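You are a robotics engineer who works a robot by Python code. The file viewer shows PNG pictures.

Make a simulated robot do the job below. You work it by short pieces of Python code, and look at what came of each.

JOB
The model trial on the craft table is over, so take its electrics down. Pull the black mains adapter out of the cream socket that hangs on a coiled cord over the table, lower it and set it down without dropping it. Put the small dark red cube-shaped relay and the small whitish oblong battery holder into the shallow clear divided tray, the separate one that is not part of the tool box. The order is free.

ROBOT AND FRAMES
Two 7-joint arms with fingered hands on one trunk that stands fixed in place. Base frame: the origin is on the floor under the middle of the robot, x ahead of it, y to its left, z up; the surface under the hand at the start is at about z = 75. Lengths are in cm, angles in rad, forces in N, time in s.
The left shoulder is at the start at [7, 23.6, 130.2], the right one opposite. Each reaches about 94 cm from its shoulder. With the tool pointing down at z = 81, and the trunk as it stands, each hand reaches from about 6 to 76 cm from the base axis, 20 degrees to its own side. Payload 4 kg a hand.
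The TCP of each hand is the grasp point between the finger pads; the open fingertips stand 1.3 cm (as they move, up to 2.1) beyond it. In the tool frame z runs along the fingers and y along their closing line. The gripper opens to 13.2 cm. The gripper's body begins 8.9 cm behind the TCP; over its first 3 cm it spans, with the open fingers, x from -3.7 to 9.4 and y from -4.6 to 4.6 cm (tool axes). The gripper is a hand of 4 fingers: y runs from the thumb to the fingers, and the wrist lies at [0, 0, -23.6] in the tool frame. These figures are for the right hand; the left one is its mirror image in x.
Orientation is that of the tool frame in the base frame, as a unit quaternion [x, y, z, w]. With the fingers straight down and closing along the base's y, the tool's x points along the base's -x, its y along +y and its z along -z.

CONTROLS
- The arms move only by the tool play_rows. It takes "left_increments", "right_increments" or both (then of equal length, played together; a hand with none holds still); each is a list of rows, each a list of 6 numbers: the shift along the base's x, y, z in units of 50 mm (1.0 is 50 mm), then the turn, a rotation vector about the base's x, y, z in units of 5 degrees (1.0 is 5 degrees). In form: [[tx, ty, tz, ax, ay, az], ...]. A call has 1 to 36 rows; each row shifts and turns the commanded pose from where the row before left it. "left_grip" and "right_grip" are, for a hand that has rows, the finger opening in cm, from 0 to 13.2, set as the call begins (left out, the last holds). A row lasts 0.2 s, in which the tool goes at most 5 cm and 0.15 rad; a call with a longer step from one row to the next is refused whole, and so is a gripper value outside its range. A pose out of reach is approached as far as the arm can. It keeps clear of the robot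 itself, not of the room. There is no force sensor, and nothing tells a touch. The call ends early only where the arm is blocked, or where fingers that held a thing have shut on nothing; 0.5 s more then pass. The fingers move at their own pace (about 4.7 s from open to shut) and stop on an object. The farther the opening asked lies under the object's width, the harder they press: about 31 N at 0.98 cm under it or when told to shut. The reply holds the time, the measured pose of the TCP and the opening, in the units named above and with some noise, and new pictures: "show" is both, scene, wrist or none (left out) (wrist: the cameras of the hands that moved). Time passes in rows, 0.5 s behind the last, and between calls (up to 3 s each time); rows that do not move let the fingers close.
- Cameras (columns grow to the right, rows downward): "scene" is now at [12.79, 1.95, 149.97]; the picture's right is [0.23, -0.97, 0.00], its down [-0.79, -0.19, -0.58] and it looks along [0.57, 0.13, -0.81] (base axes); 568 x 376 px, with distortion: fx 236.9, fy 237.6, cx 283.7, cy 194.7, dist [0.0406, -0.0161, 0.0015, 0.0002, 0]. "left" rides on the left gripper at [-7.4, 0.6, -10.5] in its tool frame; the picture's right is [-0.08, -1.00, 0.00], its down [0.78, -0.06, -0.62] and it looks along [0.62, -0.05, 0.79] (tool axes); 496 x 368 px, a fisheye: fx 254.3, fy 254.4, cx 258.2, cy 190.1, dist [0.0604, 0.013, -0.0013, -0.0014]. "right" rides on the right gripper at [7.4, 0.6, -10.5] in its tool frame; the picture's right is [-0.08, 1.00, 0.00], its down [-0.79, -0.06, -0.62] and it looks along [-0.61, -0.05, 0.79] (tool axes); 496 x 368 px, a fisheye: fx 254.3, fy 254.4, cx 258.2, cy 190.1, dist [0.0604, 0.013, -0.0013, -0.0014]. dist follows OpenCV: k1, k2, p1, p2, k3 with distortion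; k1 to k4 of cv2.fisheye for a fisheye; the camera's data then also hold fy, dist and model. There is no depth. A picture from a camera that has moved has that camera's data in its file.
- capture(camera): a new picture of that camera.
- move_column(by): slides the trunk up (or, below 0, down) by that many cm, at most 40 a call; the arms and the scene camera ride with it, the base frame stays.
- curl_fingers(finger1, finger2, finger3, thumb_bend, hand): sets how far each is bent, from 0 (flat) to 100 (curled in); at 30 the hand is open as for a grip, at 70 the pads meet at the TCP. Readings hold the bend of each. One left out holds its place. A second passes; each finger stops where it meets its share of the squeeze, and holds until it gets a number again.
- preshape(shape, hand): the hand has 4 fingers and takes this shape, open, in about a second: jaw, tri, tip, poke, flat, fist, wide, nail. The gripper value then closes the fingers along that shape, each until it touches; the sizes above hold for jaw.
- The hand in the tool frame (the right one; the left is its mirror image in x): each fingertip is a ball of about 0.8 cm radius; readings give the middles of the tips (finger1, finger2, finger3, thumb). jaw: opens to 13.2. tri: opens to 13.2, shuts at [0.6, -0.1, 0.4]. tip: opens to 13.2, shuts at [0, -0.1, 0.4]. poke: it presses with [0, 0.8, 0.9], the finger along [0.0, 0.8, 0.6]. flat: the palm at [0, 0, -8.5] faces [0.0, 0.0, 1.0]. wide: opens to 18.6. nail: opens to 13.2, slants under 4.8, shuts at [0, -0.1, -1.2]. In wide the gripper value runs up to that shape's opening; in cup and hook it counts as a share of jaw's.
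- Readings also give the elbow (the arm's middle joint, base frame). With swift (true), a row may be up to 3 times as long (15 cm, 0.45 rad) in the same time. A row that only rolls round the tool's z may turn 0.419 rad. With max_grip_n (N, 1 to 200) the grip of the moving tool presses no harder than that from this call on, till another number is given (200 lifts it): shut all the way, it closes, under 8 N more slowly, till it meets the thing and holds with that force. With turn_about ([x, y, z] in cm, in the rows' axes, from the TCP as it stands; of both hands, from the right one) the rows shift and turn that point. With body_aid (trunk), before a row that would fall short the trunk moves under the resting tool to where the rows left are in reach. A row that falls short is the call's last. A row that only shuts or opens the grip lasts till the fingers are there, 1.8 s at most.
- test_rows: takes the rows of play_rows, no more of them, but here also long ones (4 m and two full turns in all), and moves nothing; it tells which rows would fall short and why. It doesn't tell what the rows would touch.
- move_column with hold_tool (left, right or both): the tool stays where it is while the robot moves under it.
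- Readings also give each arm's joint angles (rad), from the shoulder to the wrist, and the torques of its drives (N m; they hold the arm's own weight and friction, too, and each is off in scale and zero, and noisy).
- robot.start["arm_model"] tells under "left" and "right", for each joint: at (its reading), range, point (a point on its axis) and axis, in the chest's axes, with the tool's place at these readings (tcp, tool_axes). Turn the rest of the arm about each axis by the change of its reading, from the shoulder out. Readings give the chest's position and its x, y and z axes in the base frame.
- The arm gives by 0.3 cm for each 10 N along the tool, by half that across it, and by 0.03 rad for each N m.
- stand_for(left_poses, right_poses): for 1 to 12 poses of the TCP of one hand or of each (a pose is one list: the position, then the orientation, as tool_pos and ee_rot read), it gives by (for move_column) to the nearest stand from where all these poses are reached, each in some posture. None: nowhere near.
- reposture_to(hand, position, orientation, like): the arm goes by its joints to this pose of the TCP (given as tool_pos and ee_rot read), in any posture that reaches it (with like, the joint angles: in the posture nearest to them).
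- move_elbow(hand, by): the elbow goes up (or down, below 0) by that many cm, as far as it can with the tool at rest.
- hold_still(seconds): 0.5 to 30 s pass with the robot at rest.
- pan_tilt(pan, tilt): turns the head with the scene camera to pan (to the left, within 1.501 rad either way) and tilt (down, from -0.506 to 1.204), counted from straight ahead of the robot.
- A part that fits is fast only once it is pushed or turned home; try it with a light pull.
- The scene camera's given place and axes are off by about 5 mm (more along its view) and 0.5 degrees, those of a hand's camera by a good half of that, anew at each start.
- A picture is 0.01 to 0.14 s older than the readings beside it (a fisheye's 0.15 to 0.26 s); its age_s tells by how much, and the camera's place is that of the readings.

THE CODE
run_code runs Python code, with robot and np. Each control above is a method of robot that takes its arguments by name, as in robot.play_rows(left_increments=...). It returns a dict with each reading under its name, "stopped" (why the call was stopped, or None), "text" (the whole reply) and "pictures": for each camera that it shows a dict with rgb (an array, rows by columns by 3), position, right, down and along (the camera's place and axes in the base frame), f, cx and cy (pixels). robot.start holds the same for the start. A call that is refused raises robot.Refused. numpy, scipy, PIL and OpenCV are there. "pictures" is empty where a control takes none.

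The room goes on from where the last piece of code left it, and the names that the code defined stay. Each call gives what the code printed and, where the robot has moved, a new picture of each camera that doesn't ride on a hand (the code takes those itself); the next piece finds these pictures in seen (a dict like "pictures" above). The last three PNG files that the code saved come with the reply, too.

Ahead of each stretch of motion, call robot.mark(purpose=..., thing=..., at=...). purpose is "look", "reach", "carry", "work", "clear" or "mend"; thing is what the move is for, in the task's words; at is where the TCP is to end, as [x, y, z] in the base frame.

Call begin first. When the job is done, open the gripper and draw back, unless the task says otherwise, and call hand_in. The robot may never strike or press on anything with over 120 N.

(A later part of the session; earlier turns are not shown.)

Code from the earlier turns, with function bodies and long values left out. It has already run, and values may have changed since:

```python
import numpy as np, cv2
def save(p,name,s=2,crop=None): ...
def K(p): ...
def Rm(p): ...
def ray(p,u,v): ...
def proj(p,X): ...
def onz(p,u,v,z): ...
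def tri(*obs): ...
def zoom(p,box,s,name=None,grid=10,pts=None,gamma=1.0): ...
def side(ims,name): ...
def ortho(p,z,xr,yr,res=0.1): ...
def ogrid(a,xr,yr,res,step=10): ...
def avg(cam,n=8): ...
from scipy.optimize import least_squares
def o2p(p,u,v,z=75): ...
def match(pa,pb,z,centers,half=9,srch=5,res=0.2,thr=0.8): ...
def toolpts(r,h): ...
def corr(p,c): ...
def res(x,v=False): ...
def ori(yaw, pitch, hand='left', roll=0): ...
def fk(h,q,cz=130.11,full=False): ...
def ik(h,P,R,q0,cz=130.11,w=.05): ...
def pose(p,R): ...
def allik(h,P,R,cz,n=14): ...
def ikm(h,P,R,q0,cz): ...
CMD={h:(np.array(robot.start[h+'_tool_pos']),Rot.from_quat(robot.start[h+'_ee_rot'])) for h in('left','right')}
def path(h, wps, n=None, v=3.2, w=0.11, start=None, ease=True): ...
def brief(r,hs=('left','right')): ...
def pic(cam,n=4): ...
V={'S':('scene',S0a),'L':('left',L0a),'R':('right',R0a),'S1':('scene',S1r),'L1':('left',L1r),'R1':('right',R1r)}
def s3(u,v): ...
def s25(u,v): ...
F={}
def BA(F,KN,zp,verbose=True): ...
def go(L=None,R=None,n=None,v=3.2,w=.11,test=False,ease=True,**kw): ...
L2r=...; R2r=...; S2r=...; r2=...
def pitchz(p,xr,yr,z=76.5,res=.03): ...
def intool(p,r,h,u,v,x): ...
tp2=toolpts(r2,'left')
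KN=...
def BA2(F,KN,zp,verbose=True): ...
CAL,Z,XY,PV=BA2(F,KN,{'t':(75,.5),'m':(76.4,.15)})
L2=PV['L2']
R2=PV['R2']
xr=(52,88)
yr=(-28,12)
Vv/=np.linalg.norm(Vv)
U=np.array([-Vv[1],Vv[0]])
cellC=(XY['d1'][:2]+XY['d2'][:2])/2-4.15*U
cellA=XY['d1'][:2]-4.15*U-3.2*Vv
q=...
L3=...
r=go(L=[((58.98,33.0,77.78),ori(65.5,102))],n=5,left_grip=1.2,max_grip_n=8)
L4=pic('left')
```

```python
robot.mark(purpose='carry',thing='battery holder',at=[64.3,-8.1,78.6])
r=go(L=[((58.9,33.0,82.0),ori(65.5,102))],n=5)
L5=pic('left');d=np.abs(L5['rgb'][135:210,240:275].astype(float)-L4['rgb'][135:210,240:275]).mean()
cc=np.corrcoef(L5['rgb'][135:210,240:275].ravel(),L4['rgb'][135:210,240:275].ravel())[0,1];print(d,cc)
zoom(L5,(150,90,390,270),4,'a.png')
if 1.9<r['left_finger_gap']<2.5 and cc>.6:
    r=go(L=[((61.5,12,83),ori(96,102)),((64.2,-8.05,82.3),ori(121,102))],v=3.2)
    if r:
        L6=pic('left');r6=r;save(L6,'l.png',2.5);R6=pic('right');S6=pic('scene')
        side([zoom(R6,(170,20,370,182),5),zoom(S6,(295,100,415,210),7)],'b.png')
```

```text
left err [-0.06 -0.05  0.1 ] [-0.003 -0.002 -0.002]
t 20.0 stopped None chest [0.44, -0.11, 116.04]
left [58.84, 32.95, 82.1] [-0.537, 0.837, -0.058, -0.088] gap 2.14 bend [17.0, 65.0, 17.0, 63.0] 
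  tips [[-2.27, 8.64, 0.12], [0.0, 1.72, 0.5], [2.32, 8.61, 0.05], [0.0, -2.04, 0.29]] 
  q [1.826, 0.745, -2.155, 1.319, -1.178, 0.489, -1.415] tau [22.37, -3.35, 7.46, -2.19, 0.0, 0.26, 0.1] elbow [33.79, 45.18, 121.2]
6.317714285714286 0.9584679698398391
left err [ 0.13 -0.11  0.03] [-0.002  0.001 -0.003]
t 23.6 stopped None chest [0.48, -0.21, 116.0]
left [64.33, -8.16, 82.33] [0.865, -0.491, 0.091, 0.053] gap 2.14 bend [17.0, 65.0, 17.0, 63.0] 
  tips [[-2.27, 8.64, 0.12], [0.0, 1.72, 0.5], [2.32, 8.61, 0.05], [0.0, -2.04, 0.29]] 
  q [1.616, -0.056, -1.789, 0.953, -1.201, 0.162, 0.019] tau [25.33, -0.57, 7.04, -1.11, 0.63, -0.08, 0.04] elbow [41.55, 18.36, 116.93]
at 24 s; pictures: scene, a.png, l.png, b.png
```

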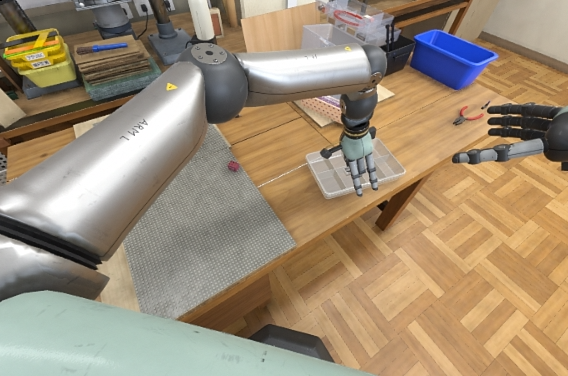

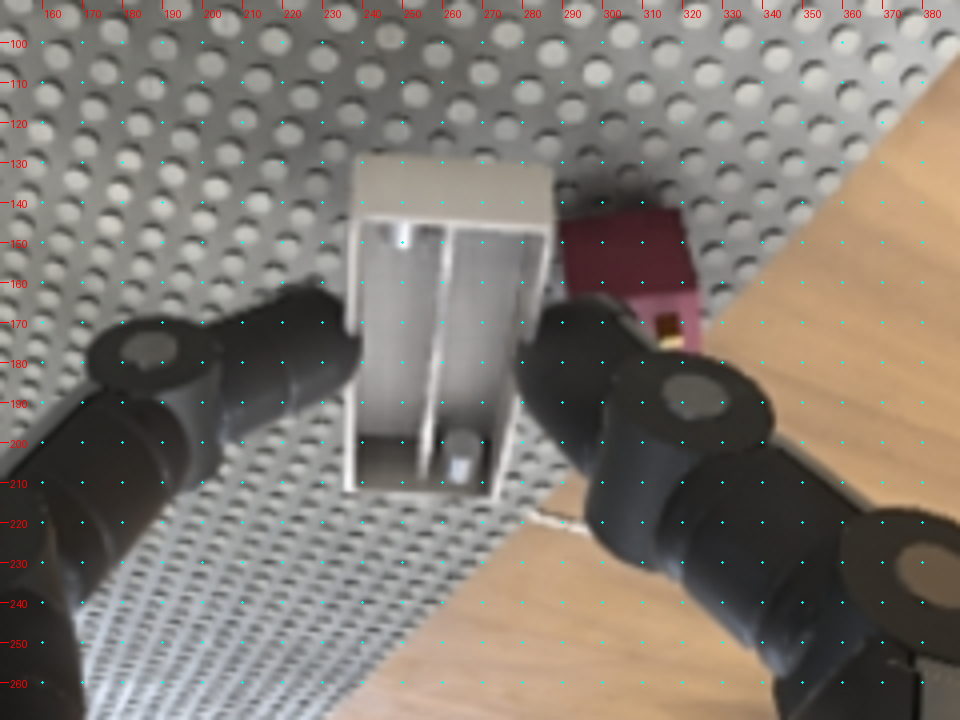

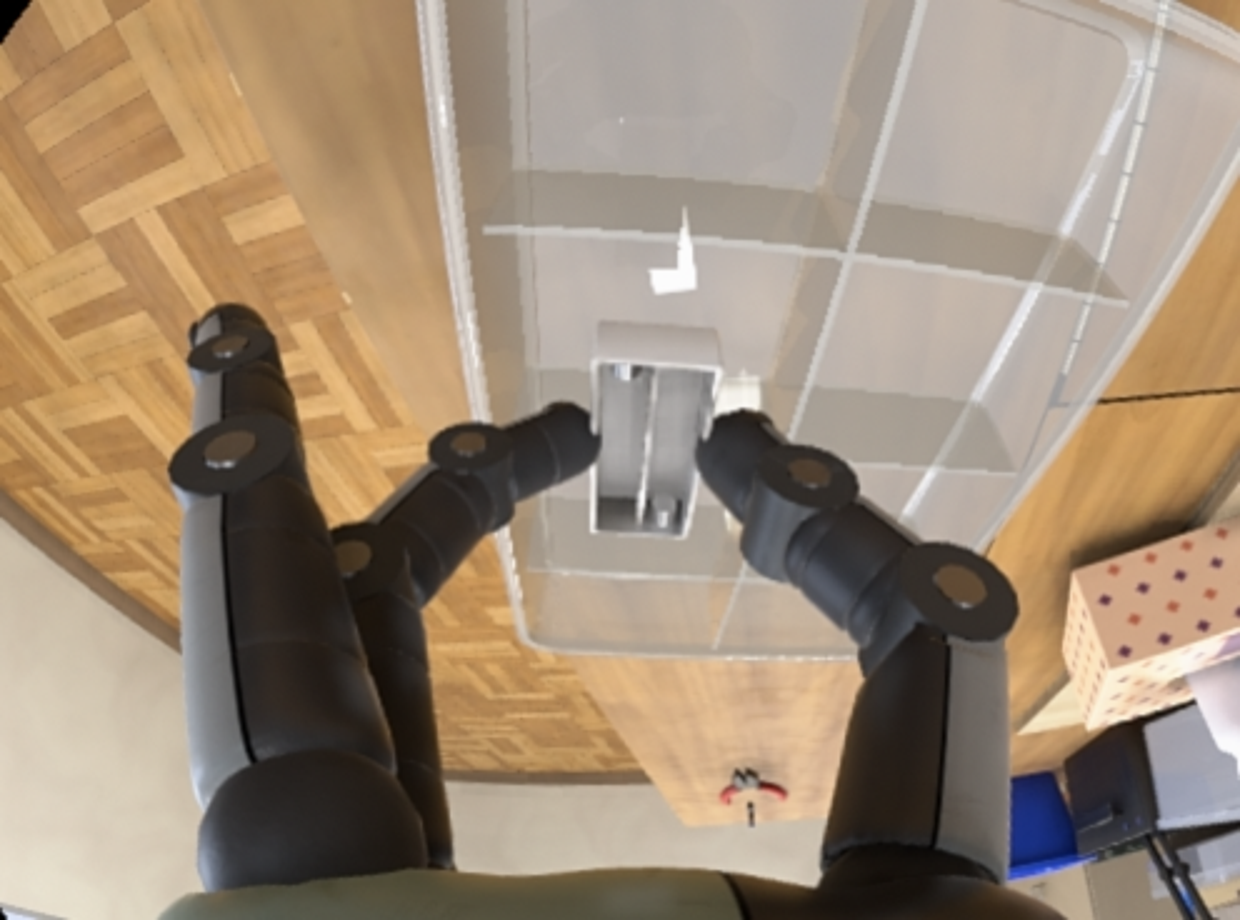

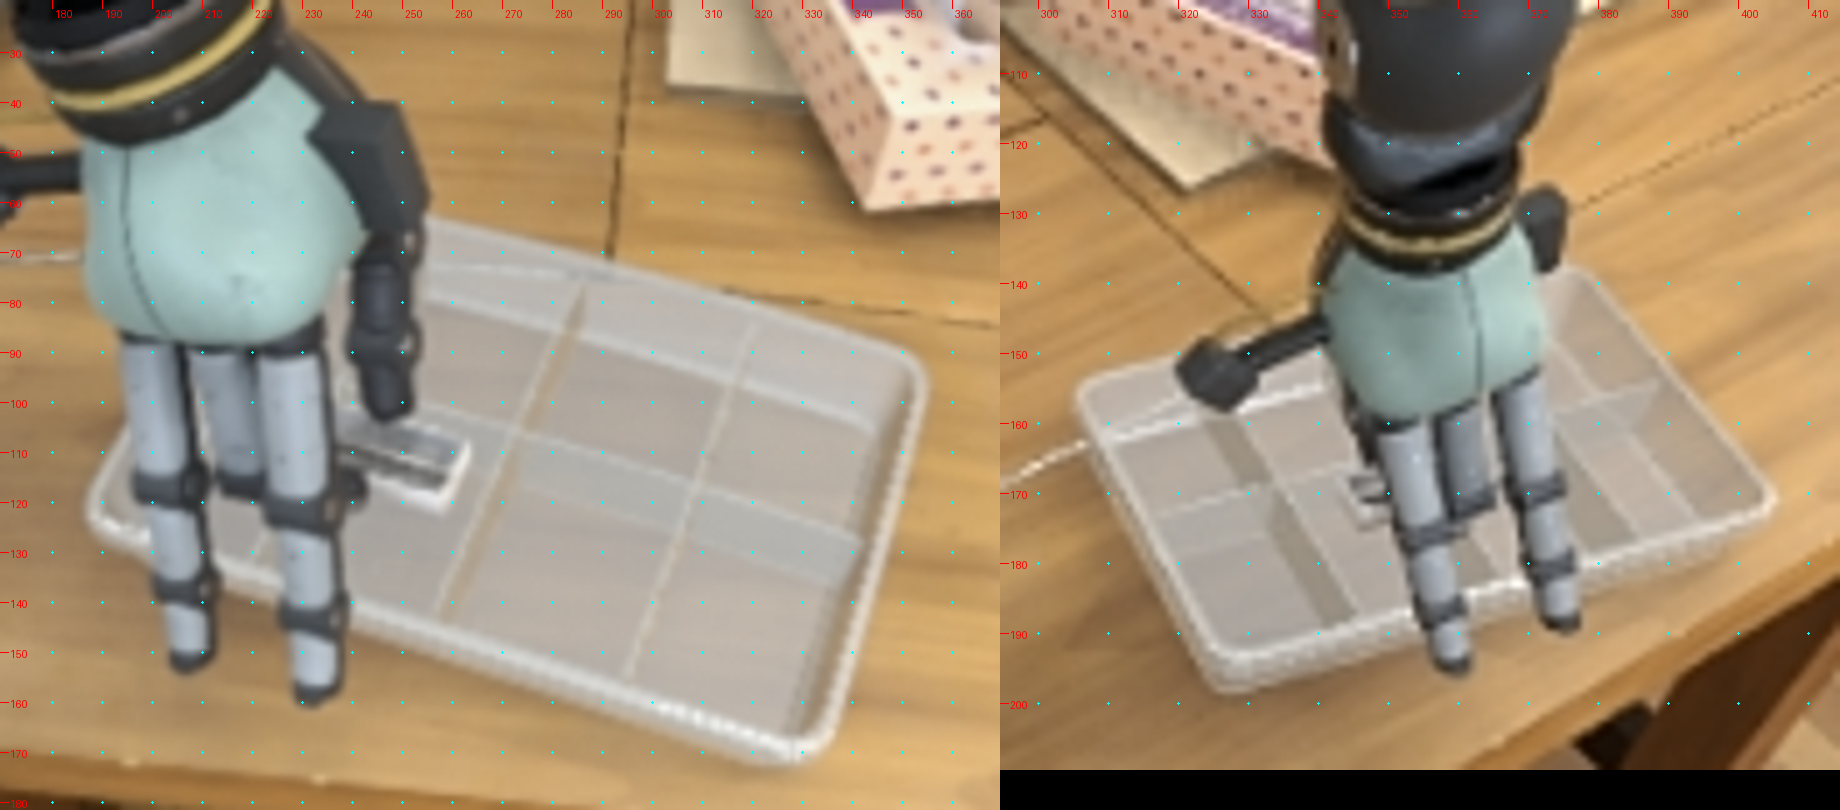

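```python
def uvz(X): X=np.array(X);d=X[:2]-XY['d1'][:2];return np.array([d@U,d@Vv,X[2]]).round(2)
def triF(n,*ob): return tri(*[(PV[k],*uv) for k,uv in F[n][1].items()],*ob,*ob,*ob)
for n,uv in [('d1',(850,257)),('d4',(1127,304)),('d5',(1017,475)),('d3',(738,578))]:
    X,e=triF(n,(L6,*s25(*uv)));print(n,uvz(X),e)
for z in(78.3,78.65):
    print(z,[uvz(onz(L6,*s25(*uv),z)).tolist() for uv in[(850,257),(484,230),(1127,304),(1017,475),(860,467),(738,578),(529,571)]])
print('rim',[uvz(onz(L6,*s25(*uv),79.0)).tolist() for uv in[(440,230),(465,230),(467,400),(486,400)]])
print('floor',[uvz(onz(L6,*s25(*uv),75.2)).tolist() for uv in[(528,171),(820,190),(1060,232),(783,389),(538,369)]])
print('tcp',uvz(r6['left_tool_pos']),[uvz(x).tolist() for x in toolpts(r6,'left')])
for z in (81.9,82.1):print('holder',[uvz(onz(L6,*uv,z)).tolist() for uv in[(236,142.7),(288,146),(274.3,214),(235.3,212.3)]])
for n,uv,x in [('f2 dip',(469,443),-.95),('f2 dip out',(429,451),-.95),('th dip',(809,474),-1.05),('th dip out',(858,484),-1.05),('f2 pip',(352,556),-1.05),('th pip',(960,588),-1.15)]:
    print(n,intool(L6,r6,'left',*s25(*uv),x))
```

```text
d1 [-2.000e-02  3.000e-02  7.873e+01] [0.28, 0.13, 0.12, 0.04, 0.1, 0.16, 0.16, 0.16]
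d4 [ 7.69  0.09 78.78] [0.28, 0.17, 0.15, 0.08, 0.22, 0.09, 0.09, 0.09]
d5 [ 7.78  6.83 78.84] [0.08, 0.11, 0.06, 0.06, 0.13, 0.05, 0.05, 0.05]
d3 [-5.000e-02  1.375e+01  7.870e+01] [0.2, 0.04, 0.15, 0.07, 0.03, 0.1, 0.1, 0.1]
78.3 [[0.17, 0.44, 78.3], [-8.07, 0.43, 78.3], [8.31, 0.41, 78.3], [8.41, 7.44, 78.3], [2.65, 7.55, 78.3], [-0.01, 14.3, 78.3], [-8.04, 14.54, 78.3]]
78.65 [[0.04, 0.25, 78.65], [-7.98, 0.24, 78.65], [7.95, 0.22, 78.65], [8.05, 7.06, 78.65], [2.44, 7.16, 78.65], [-0.14, 13.73, 78.65], [-7.95, 13.96, 78.65]]
rim [[-8.85, 0.06, 79.0], [-8.3, 0.05, 79.0], [-8.87, 5.02, 79.0], [-8.36, 4.99, 79.0]]
floor [[-7.58, 0.32, 75.2], [0.04, 0.22, 75.2], [7.58, 0.17, 75.2], [0.52, 7.32, 75.2], [-7.6, 7.11, 75.2]]
tcp [-4.11  3.36 82.33] [[-12.74, 1.12, 81.76], [-5.83, 3.46, 81.85], [-12.73, 5.6, 82.79], [-2.07, 3.43, 82.04]]
holder [[-5.4, 1.02, 81.9], [-3.0, 1.02, 81.9], [-3.01, 6.49, 81.9], [-5.44, 6.52, 81.9]]
holder [[-5.38, 0.86, 82.1], [-3.04, 0.86, 82.1], [-3.05, 6.21, 82.1], [-5.42, 6.24, 82.1]]
f2 dip [-0.95  3.48 -0.96]
f2 dip out [-0.95  4.17 -1.28]
th dip [-1.05 -2.78 -1.47]
th dip out [-1.05 -3.68 -1.68]
f2 pip [-1.05  4.61 -4.15]
th pip [-1.15 -4.68 -4.32]
at 24 s; pictures: none, as the robot has not moved
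```

```python
def T(u,v,z): return np.r_[XY['d1'][:2]+u*U+v*Vv,z]
print(uvz(CMD['left'][0]))
p=T(-3.93,3.2,78.5)
r=go(L=[((p[0],p[1],81.0),ori(121,102)),(p,ori(121,102))],n=7)
L7=pic('left');save(L7,'a.png',2)
ok=abs(r['left_tool_pos'][2]-78.5)<.35 and r['stopped'] is None
cc=np.corrcoef(L7['rgb'][135:210,240:275].ravel(),L6['rgb'][135:210,240:275].ravel())[0,1];print(cc)
zoom(pic('right'),(170,20,370,182),5,'b.png')
```

```text
[-4.16  3.2  82.3 ]
left err [0.03 0.1  0.08] [-0.002  0.001 -0.003]
t 25.9 stopped None chest [0.47, -0.24, 116.0]
left [64.43, -7.83, 78.58] [0.865, -0.491, 0.091, 0.053] gap 2.14 bend [16.0, 65.0, 16.0, 63.0] 
  tips [[-2.3, 8.6, 0.04], [0.0, 1.72, 0.5], [2.31, 8.53, 0.03], [0.0, -2.04, 0.29]] 
  q [1.557, -0.066, -1.819, 0.913, -1.15, 0.141, -0.009] tau [25.7, -0.49, 7.09, -1.24, 0.52, -0.02, 0.02] elbow [41.44, 18.15, 114.93]
0.9595761678552146
at 26 s; pictures: scene, a.png, b.png
```

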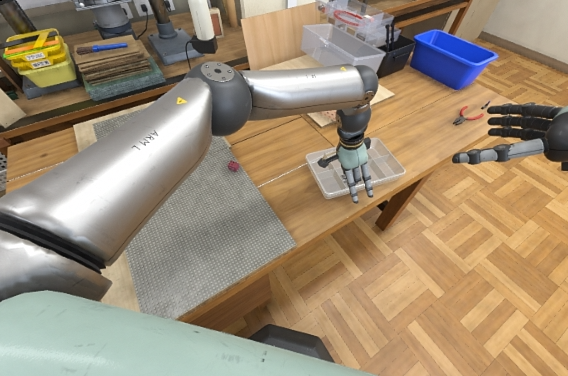

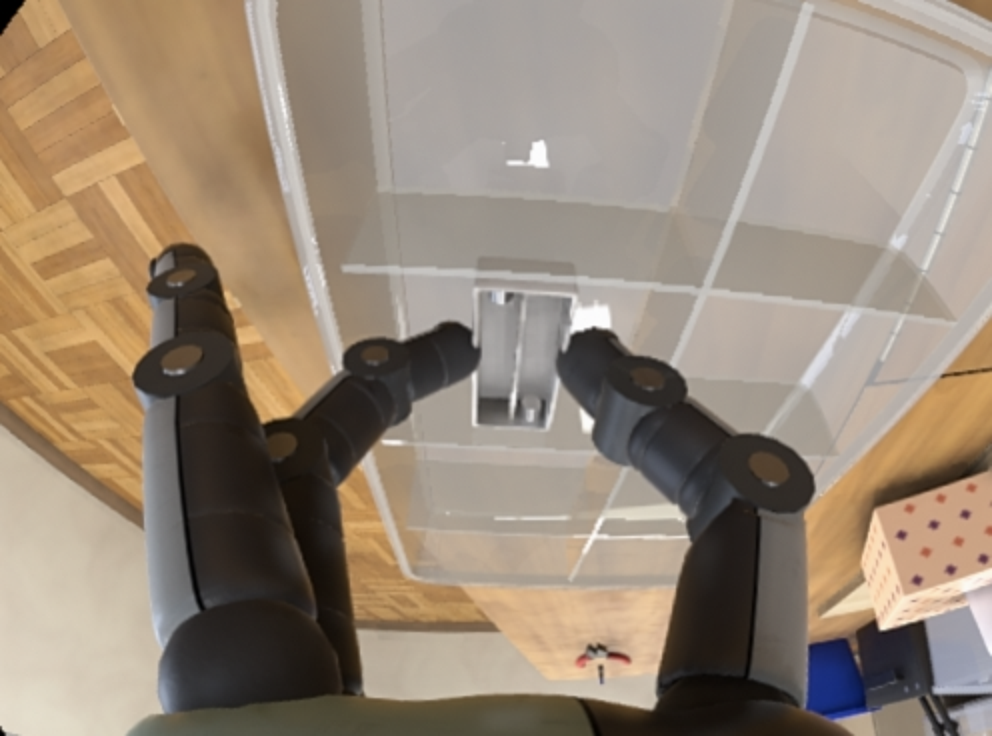

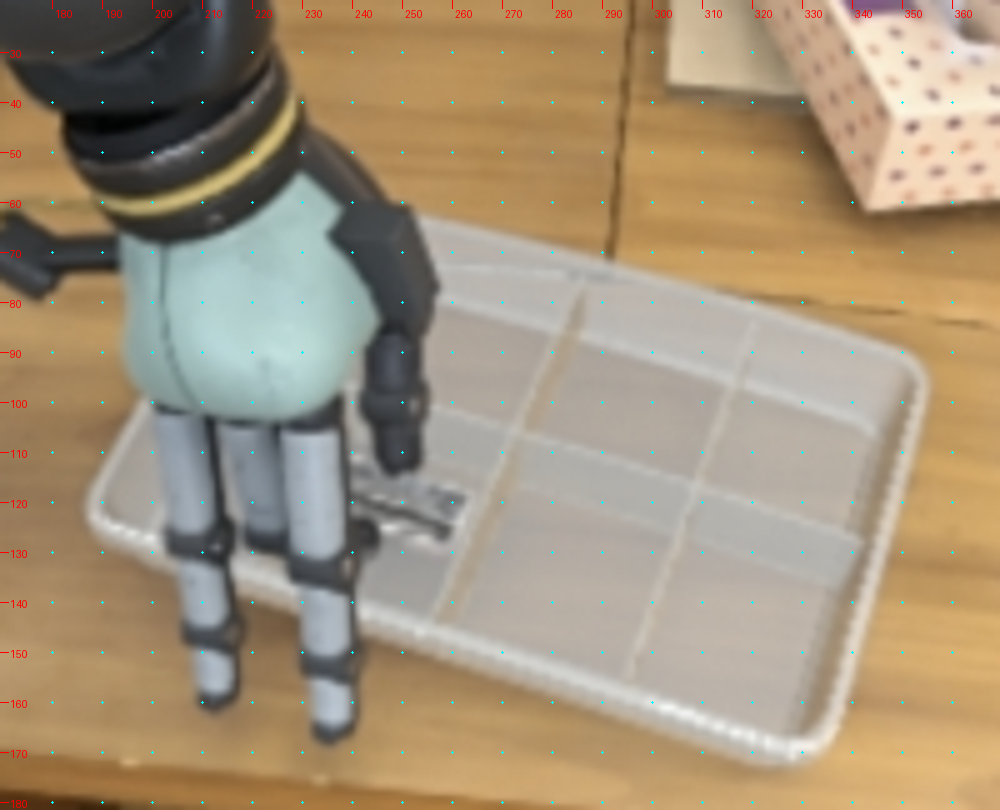

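```python
robot.mark(purpose='clear',thing='battery holder',at=[float(p[0]),float(p[1]),82.5])
r=robot.play_rows(left_increments=[[0]*6],left_grip=2.8);brief(r,['left'])
L8=pic('left');save(L8,'a.png',2)
cc=np.corrcoef(L8['rgb'][135:210,240:275].ravel(),L7['rgb'][135:210,240:275].ravel())[0,1];print(cc)
if cc<.7:
    robot.mark(purpose='reach',thing='relay',at=[60.85,28.98,78.5])
    r=go(L=[((p[0],p[1],82.3),ori(121,102)),((62.6,10,84),ori(101,96)),((60.85,28.98,82.3),ori(80.6,90))],v=3.0)
    if r:
        L9=pic('left');r9=r
        zoom(L9,(150,60,390,270),5,'l.png',pts=proj(L9,[XY[k] for k in('y1','y2','y3')]))
        zoom(pic('right'),(170,20,370,182),5,'b.png')
```

```text
t 27.2 stopped None chest [0.47, -0.24, 116.0]
left [64.42, -7.86, 78.59] [0.865, -0.491, 0.091, 0.053] gap 2.73 bend [13.0, 62.0, 13.0, 62.0] 
  tips [[-2.33, 9.05, -0.16], [0.06, 2.13, 0.46], [2.25, 8.92, -0.21], [0.06, -2.3, 0.35]] 
  q [1.557, -0.066, -1.819, 0.913, -1.15, 0.141, -0.009] tau [25.31, -1.06, 7.02, -1.53, 0.44, 0.01, -0.02] elbow [41.44, 18.15, 114.93]
-0.16096428430373685
left err [0.18 0.23 0.08] [-0.002 -0.001 -0.002]
t 31.4 stopped None chest [0.3, -0.06, 116.18]
left [61.03, 29.21, 82.38] [-0.646, 0.763, -0.001, 0.0] gap 2.77 bend [7.0, 62.0, 5.0, 62.0] 
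  tips [[-2.28, 9.47, -0.65], [0.04, 2.25, 0.52], [2.3, 9.7, -0.84], [0.06, -2.3, 0.35]] 
  q [1.813, 0.634, -2.093, 1.389, -1.23, 0.26, -0.984] tau [22.95, -3.05, 7.15, -2.97, 0.04, -0.05, 0.08] elbow [36.17, 41.99, 121.97]
at 31 s; pictures: scene, a.png, l.png, b.png
```

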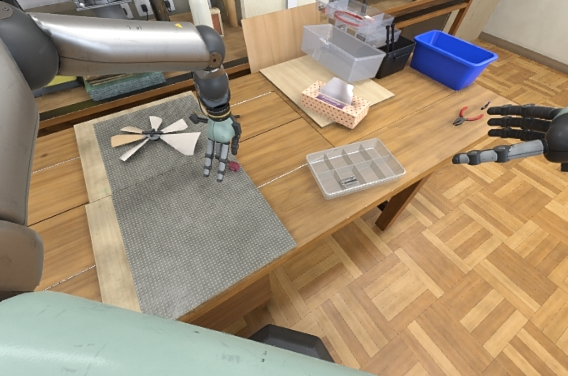

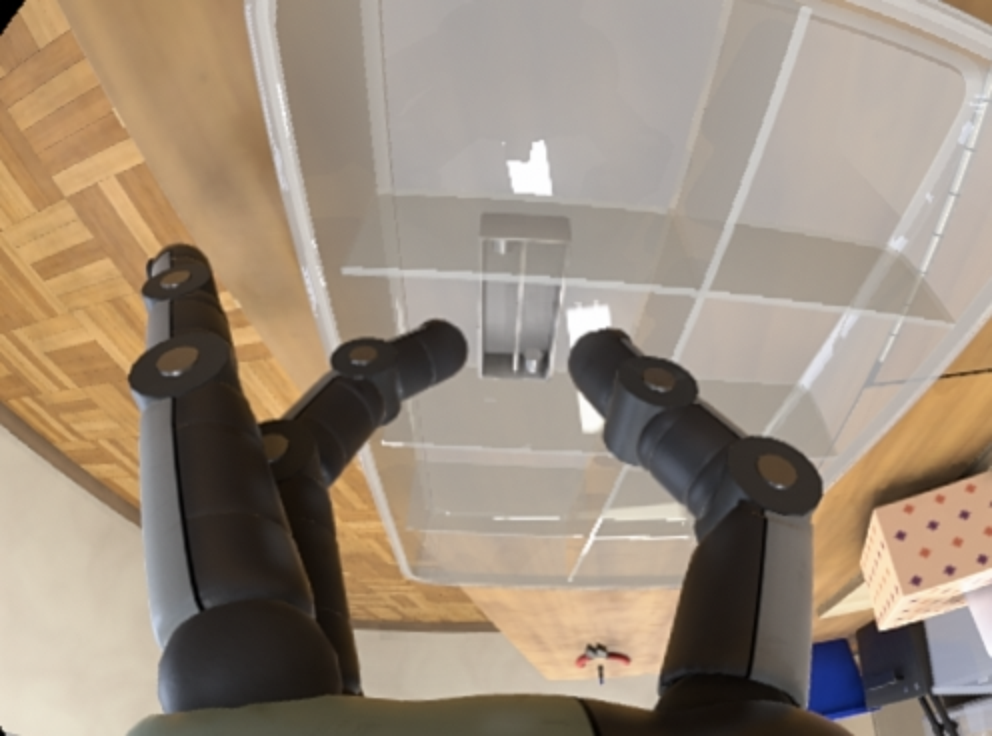

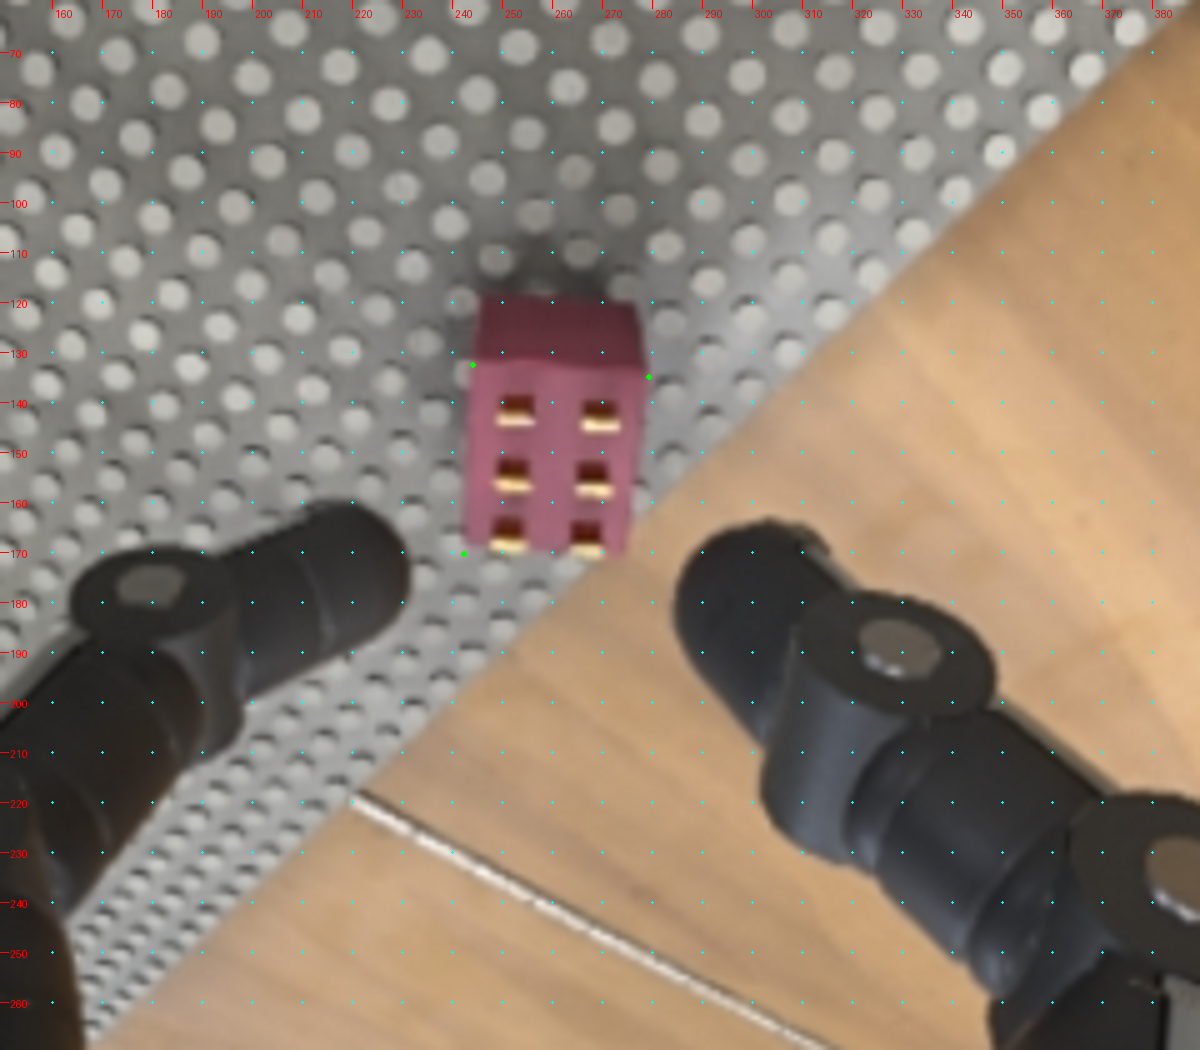

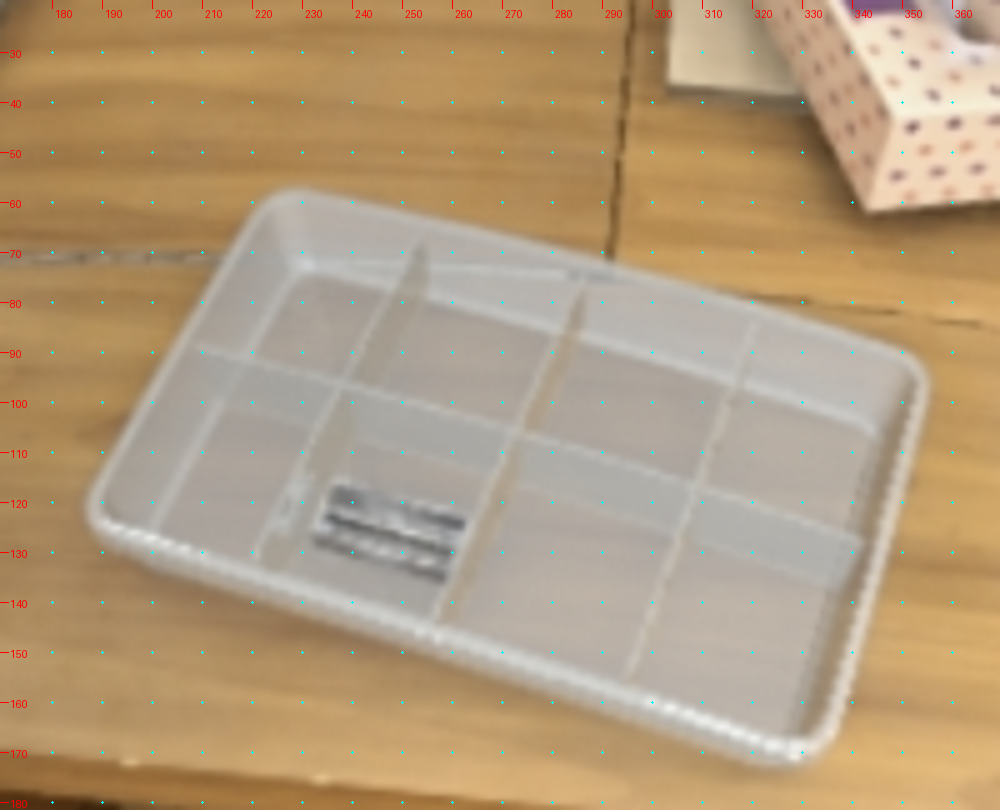

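```python
def red(p,box=(200,100,320,230)):
    a=p['rgb'][box[1]:box[3],box[0]:box[2]].astype(int);m=(a[...,0]>a[...,1]+22)&(a[...,2]>a[...,1]+2)
    v,u=np.nonzero(m);return (round(u.mean()+box[0],1),round(v.mean()+box[1],1),len(u)) if len(u) else (0,0,0)
print(red(L9))
r=go(L=[((60.72,28.85,78.45),ori(80.6,90))],n=5,left_grip=3.5)
L10=pic('left');c=red(L10);print(c);zoom(L10,(150,90,390,270),4,'a.png')
if abs(c[0]-259)<7 and abs(c[1]-172)<12 and c[2]>1200:
    r=robot.play_rows(left_increments=[[0]*6],left_grip=1.2,max_grip_n=8);brief(r,['left']);zgrip=r['left_tool_pos'][2]
    c0=red(pic('left'));print(c0)
    if 1.6<r['left_finger_gap']<2.4:
        p=T(-3.88,-3.05,78.0)
        robot.mark(purpose='carry',thing='relay',at=[float(x) for x in p])
        r=go(L=[((60.72,28.6,81.5),ori(81,90)),((60.9,14,83),ori(100,90)),((p[0],p[1],82.6),ori(121,90))],v=2.8)
        L11=pic('left');r11=r;print(red(L11));save(L11,'l.png',2.5)
```

```text
(np.float64(260.1), np.float64(142.6), 1439)
left err [ 0.17  0.05 -0.05] [-0.002 -0.001 -0.002]
t 32.8 stopped None chest [0.31, -0.07, 116.18]
left [60.89, 28.9, 78.4] [-0.646, 0.763, -0.001, 0.0] gap 3.5 bend [7.0, 59.0, 5.0, 59.0] 
  tips [[-2.28, 9.47, -0.65], [-0.1, 2.58, 0.49], [2.3, 9.7, -0.84], [-0.07, -2.65, 0.44]] 
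  q [1.742, 0.623, -2.098, 1.368, -1.173, 0.22, -0.981] tau [23.34, -2.01, 7.78, -2.41, 0.11, -0.09, 0.01] elbow [36.78, 41.74, 119.9]
(np.float64(263.1), np.float64(168.1), 2202)
t 34.3 stopped None chest [0.31, -0.07, 116.18]
left [60.87, 28.9, 78.4] [-0.646, 0.763, -0.001, 0.0] gap 1.92 bend [13.0, 65.0, 13.0, 64.0] 
  tips [[-2.25, 9.04, -0.35], [0.02, 1.69, 0.5], [2.29, 9.04, -0.29], [-0.02, -1.77, 0.27]] 
  q [1.742, 0.623, -2.098, 1.37, -1.173, 0.22, -0.981] tau [23.77, -2.05, 7.59, -2.63, 0.03, 0.01, 0.03] elbow [36.78, 41.74, 119.9]
(np.float64(258.5), np.float64(170.3), 2308)
left err [ 0.17 -0.12  0.09] [-0.001 -0.002 -0.006]
t 37.7 stopped None chest [0.37, -0.22, 116.07]
left [61.38, -2.67, 82.69] [0.869, -0.495, 0.001, 0.0] gap 1.92 bend [26.0, 65.0, 27.0, 64.0] 
  tips [[-2.33, 7.84, 0.36], [0.02, 1.69, 0.5], [2.27, 7.77, 0.4], [-0.02, -1.77, 0.27]] 
  q [1.751, -0.094, -2.046, 1.016, -1.232, 0.403, 0.101] tau [23.88, 1.24, 6.82, -3.33, 0.13, 0.05, 0.11] elbow [41.03, 17.66, 120.64]
(np.float64(258.4), np.float64(170.2), 2231)
at 38 s; pictures: scene, a.png, l.png
```

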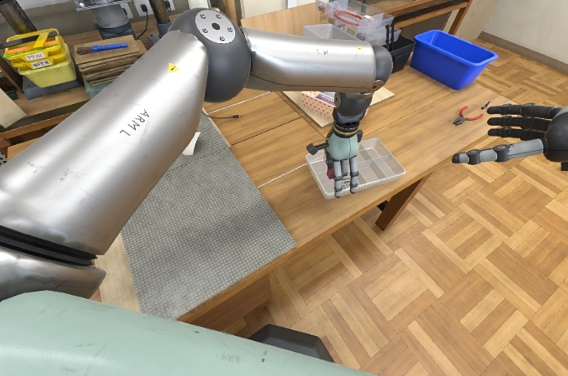

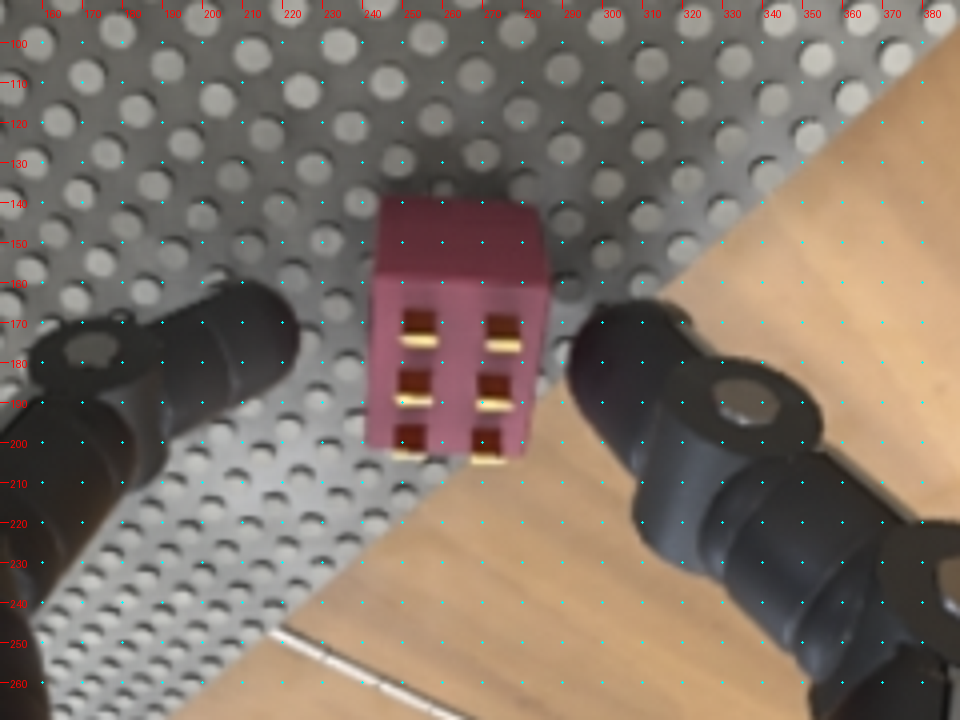

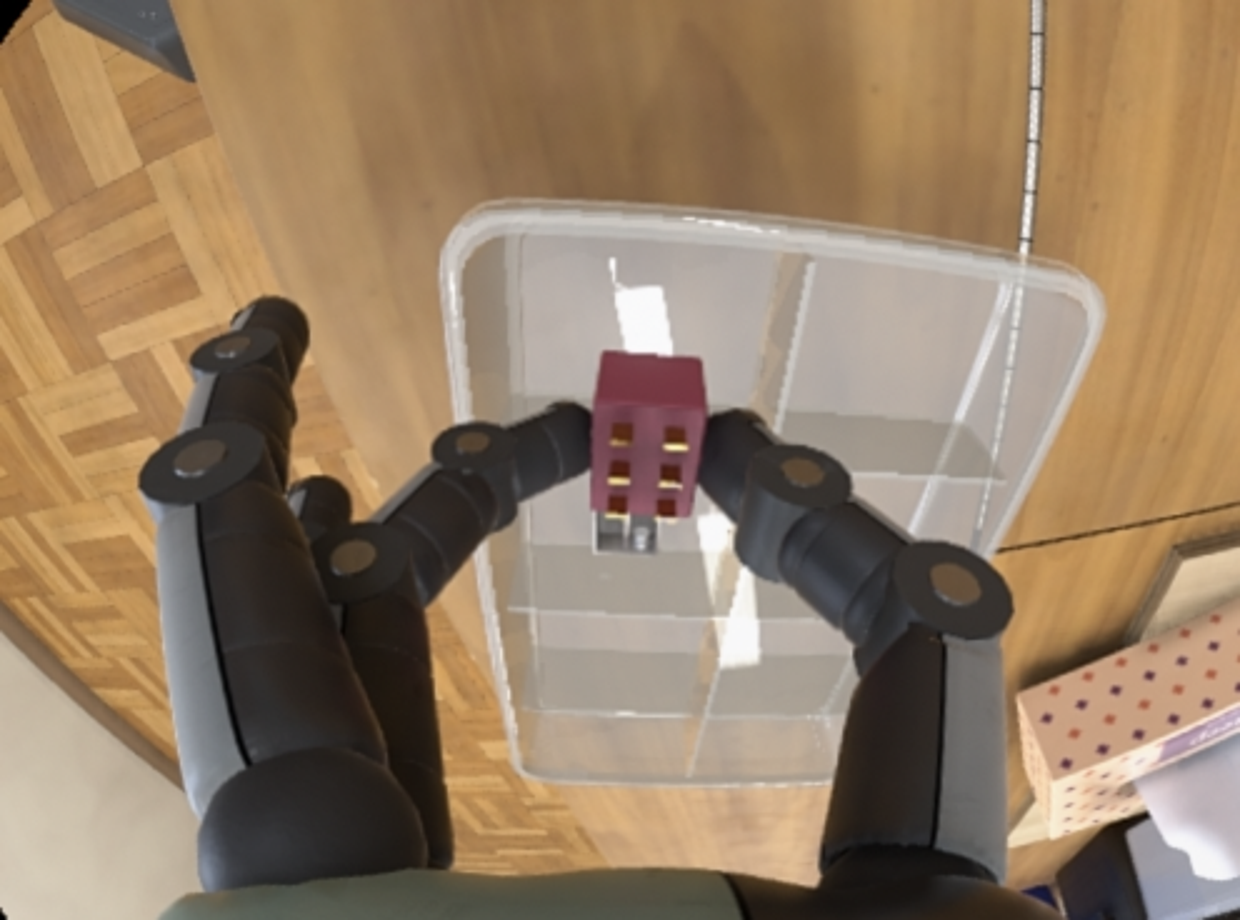

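```python
print('div',[uvz(onz(L11,*s25(*uv),78.7)).tolist() for uv in[(810,263),(783,420),(1004,479),(850,474)]])
print('rim',[uvz(onz(L11,*s25(*uv),79.0)).tolist() for uv in[(445,350),(468,350),(650,232)]])
print('tcp',uvz(r11['left_tool_pos']))
du=uvz(onz(L11,*s25(783,420),78.7))[0]
p=T(-3.9+du-(uvz(r11['left_tool_pos'])[0]-uvz(CMD['left'][0])[0])+.1,-3.15,77.85);print(uvz(p))
r=go(L=[((p[0],p[1],81.0),ori(121.2,90)),(p,ori(121.2,90))],n=7)
L12=pic('left');save(L12,'a.png',2.5);print('tcp',uvz(r['left_tool_pos']))
zoom(pic('right'),(170,20,370,182),5,'b.png')
```

```text
div [[-0.12, -5.98, 78.7], [0.02, -1.54, 78.7], [7.66, 0.01, 78.7], [2.4, 0.16, 78.7]]
rim [[-8.86, -3.28, 79.0], [-8.26, -3.3, 79.0], [-3.94, -6.48, 79.0]]
tcp [-3.8  -2.86 82.69]
[-3.86 -3.15 77.85]
left err [-0.06  0.02  0.03] [-0. -0. -0.]
t 39.6 stopped None chest [0.36, -0.25, 116.07]
left [61.12, -2.44, 77.88] [0.871, -0.491, 0.0, 0.0] gap 1.92 bend [26.0, 65.0, 27.0, 64.0] 
  tips [[-2.33, 7.84, 0.36], [0.02, 1.69, 0.5], [2.27, 7.77, 0.4], [-0.02, -1.77, 0.27]] 
  q [1.665, -0.103, -2.072, 0.984, -1.182, 0.351, 0.108] tau [24.85, 0.58, 5.64, -3.56, 0.1, 0.06, 0.07] elbow [41.02, 17.34, 118.02]
tcp [-3.9  -3.19 77.88]
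at 40 s; pictures: scene, a.png, b.png
```

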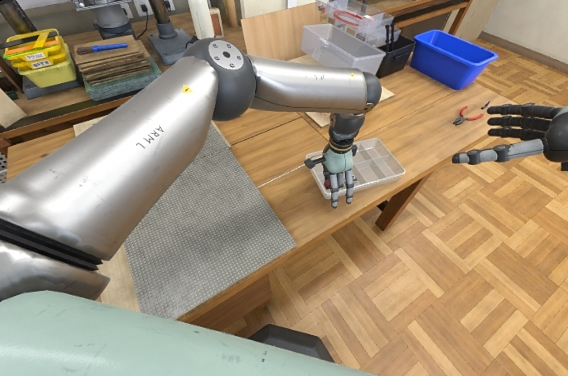

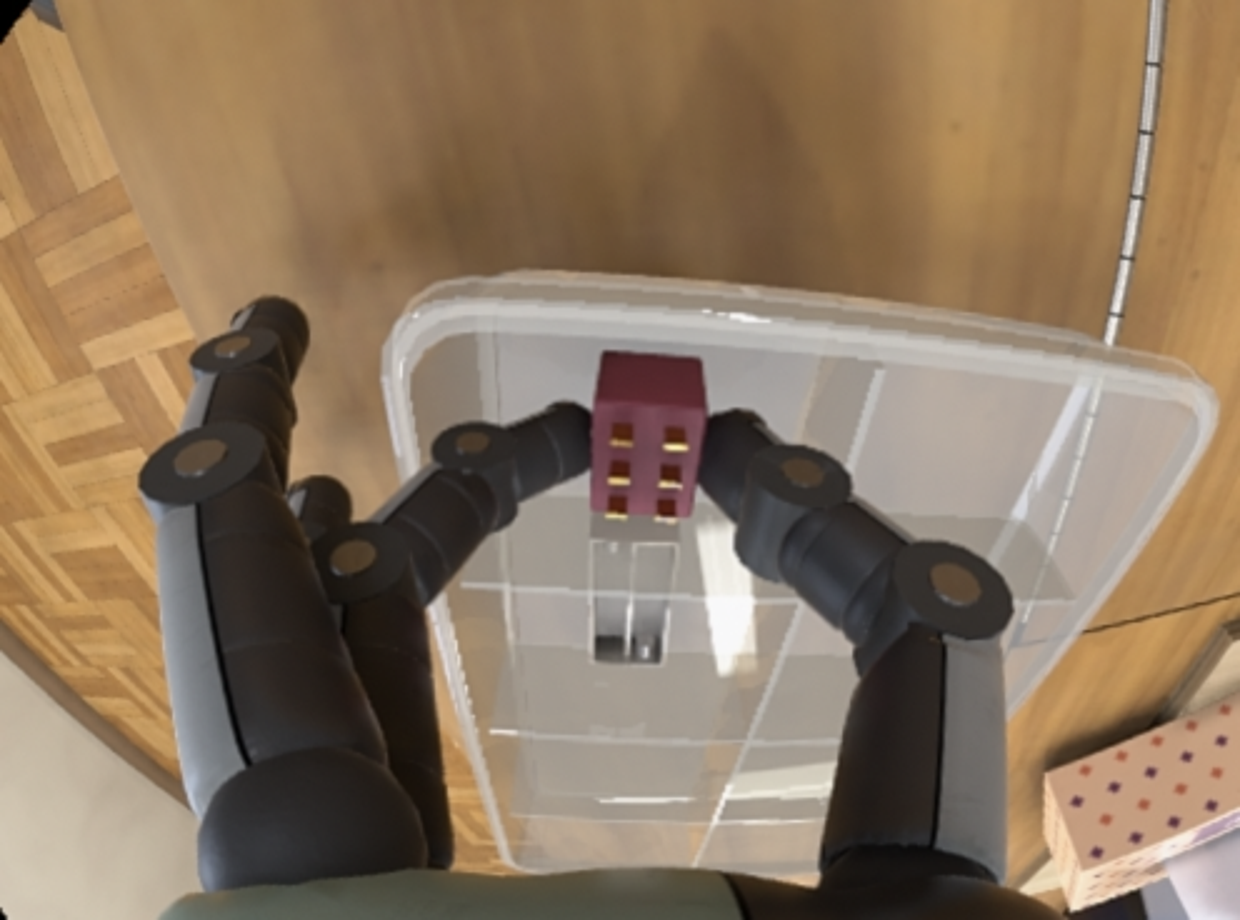

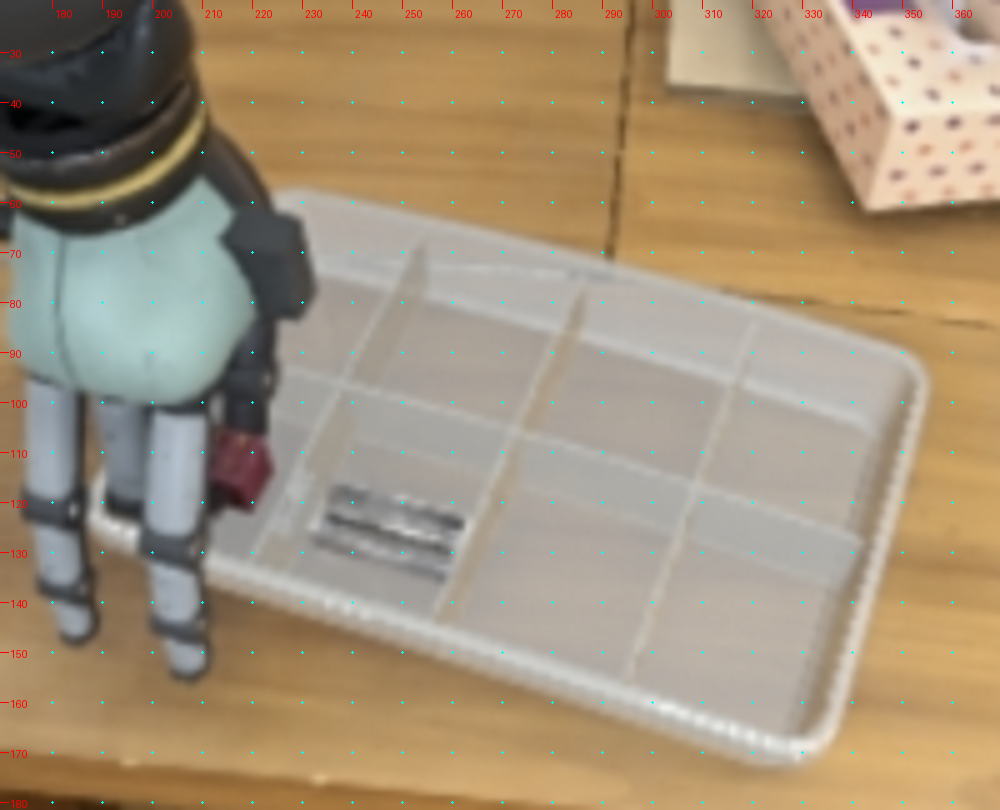

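```python
robot.mark(purpose='clear',thing='relay',at=[61.8,0.5,89])
r=robot.play_rows(left_increments=[[0]*6],left_grip=2.45);brief(r,['left'])
L13=pic('left');c=red(L13);print(red(L12),c);save(L13,'a.png',1.5)
if abs(c[1]-red(L12)[1])>2.5:
    r=go(L=[((p[0],p[1],81.5),ori(121.2,90)),((61.8,0.5,89),ori(115,90))],v=2.4)
    save(pic('left'),'l.png',2);zoom(pic('right'),(170,20,370,182),5,'b.png')
    for yaw,pit in [(15,0),(15,15),(5,10)]:
        Rg=ori(yaw,pit);G=np.array([86,42,110]);z=Rg.as_matrix()[:,2]
        go(L=[(G-13*z,Rg),(G,Rg)],test=True,w=.14)
        go(L=[(G-13*z,Rg),(G,Rg),((75,27,111),ori(yaw-55,pit))],test=True,n=36)
```

```text
t 40.9 stopped None chest [0.35, -0.25, 116.07]
left [61.12, -2.48, 77.91] [0.871, -0.491, 0.0, 0.0] gap 2.45 bend [26.0, 64.0, 27.0, 63.0] 
  tips [[-2.33, 7.84, 0.36], [0.02, 1.8, 0.37], [2.27, 7.77, 0.4], [0.0, -2.08, 0.31]] 
  q [1.665, -0.105, -2.072, 0.983, -1.182, 0.351, 0.108] tau [25.02, 0.11, 5.75, -3.61, 0.04, 0.11, -0.14] elbow [41.02, 17.34, 118.02]
(np.float64(258.6), np.float64(171.0), 2136) (np.float64(259.5), np.float64(170.0), 2179)
at 41 s; pictures: scene, a.png
```

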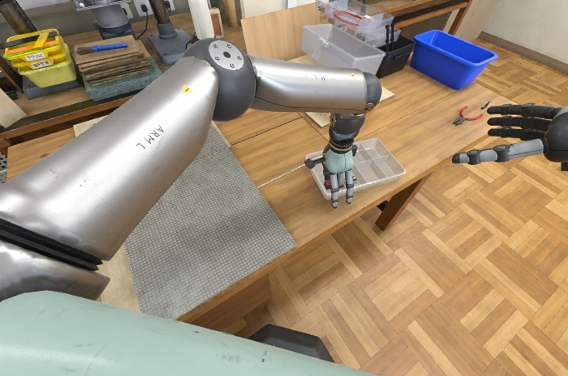

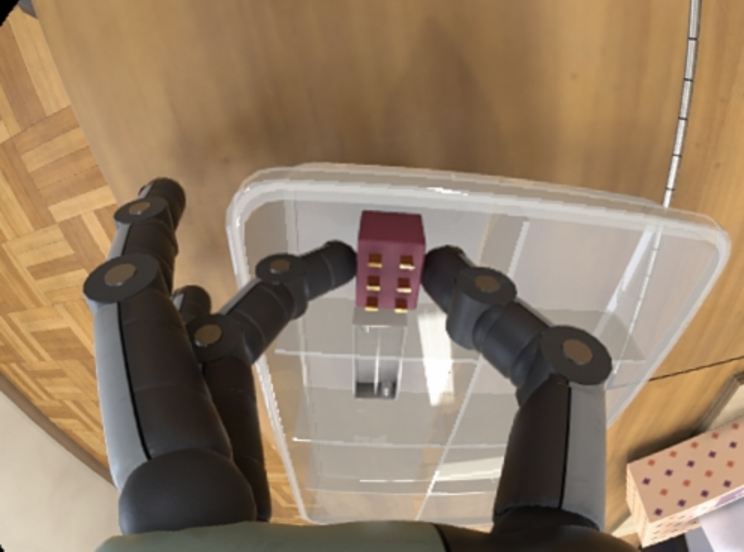

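```python
L13=pic('left');print(red(L13),L13['age_s'])
side([zoom(L12,(205,125,315,225),8,gamma=.7),zoom(L13,(205,125,315,225),8,gamma=.7)],'a.png')
```

```text
(np.float64(259.5), np.float64(170.1), 2151) 0.187
at 41 s; pictures: a.png
```

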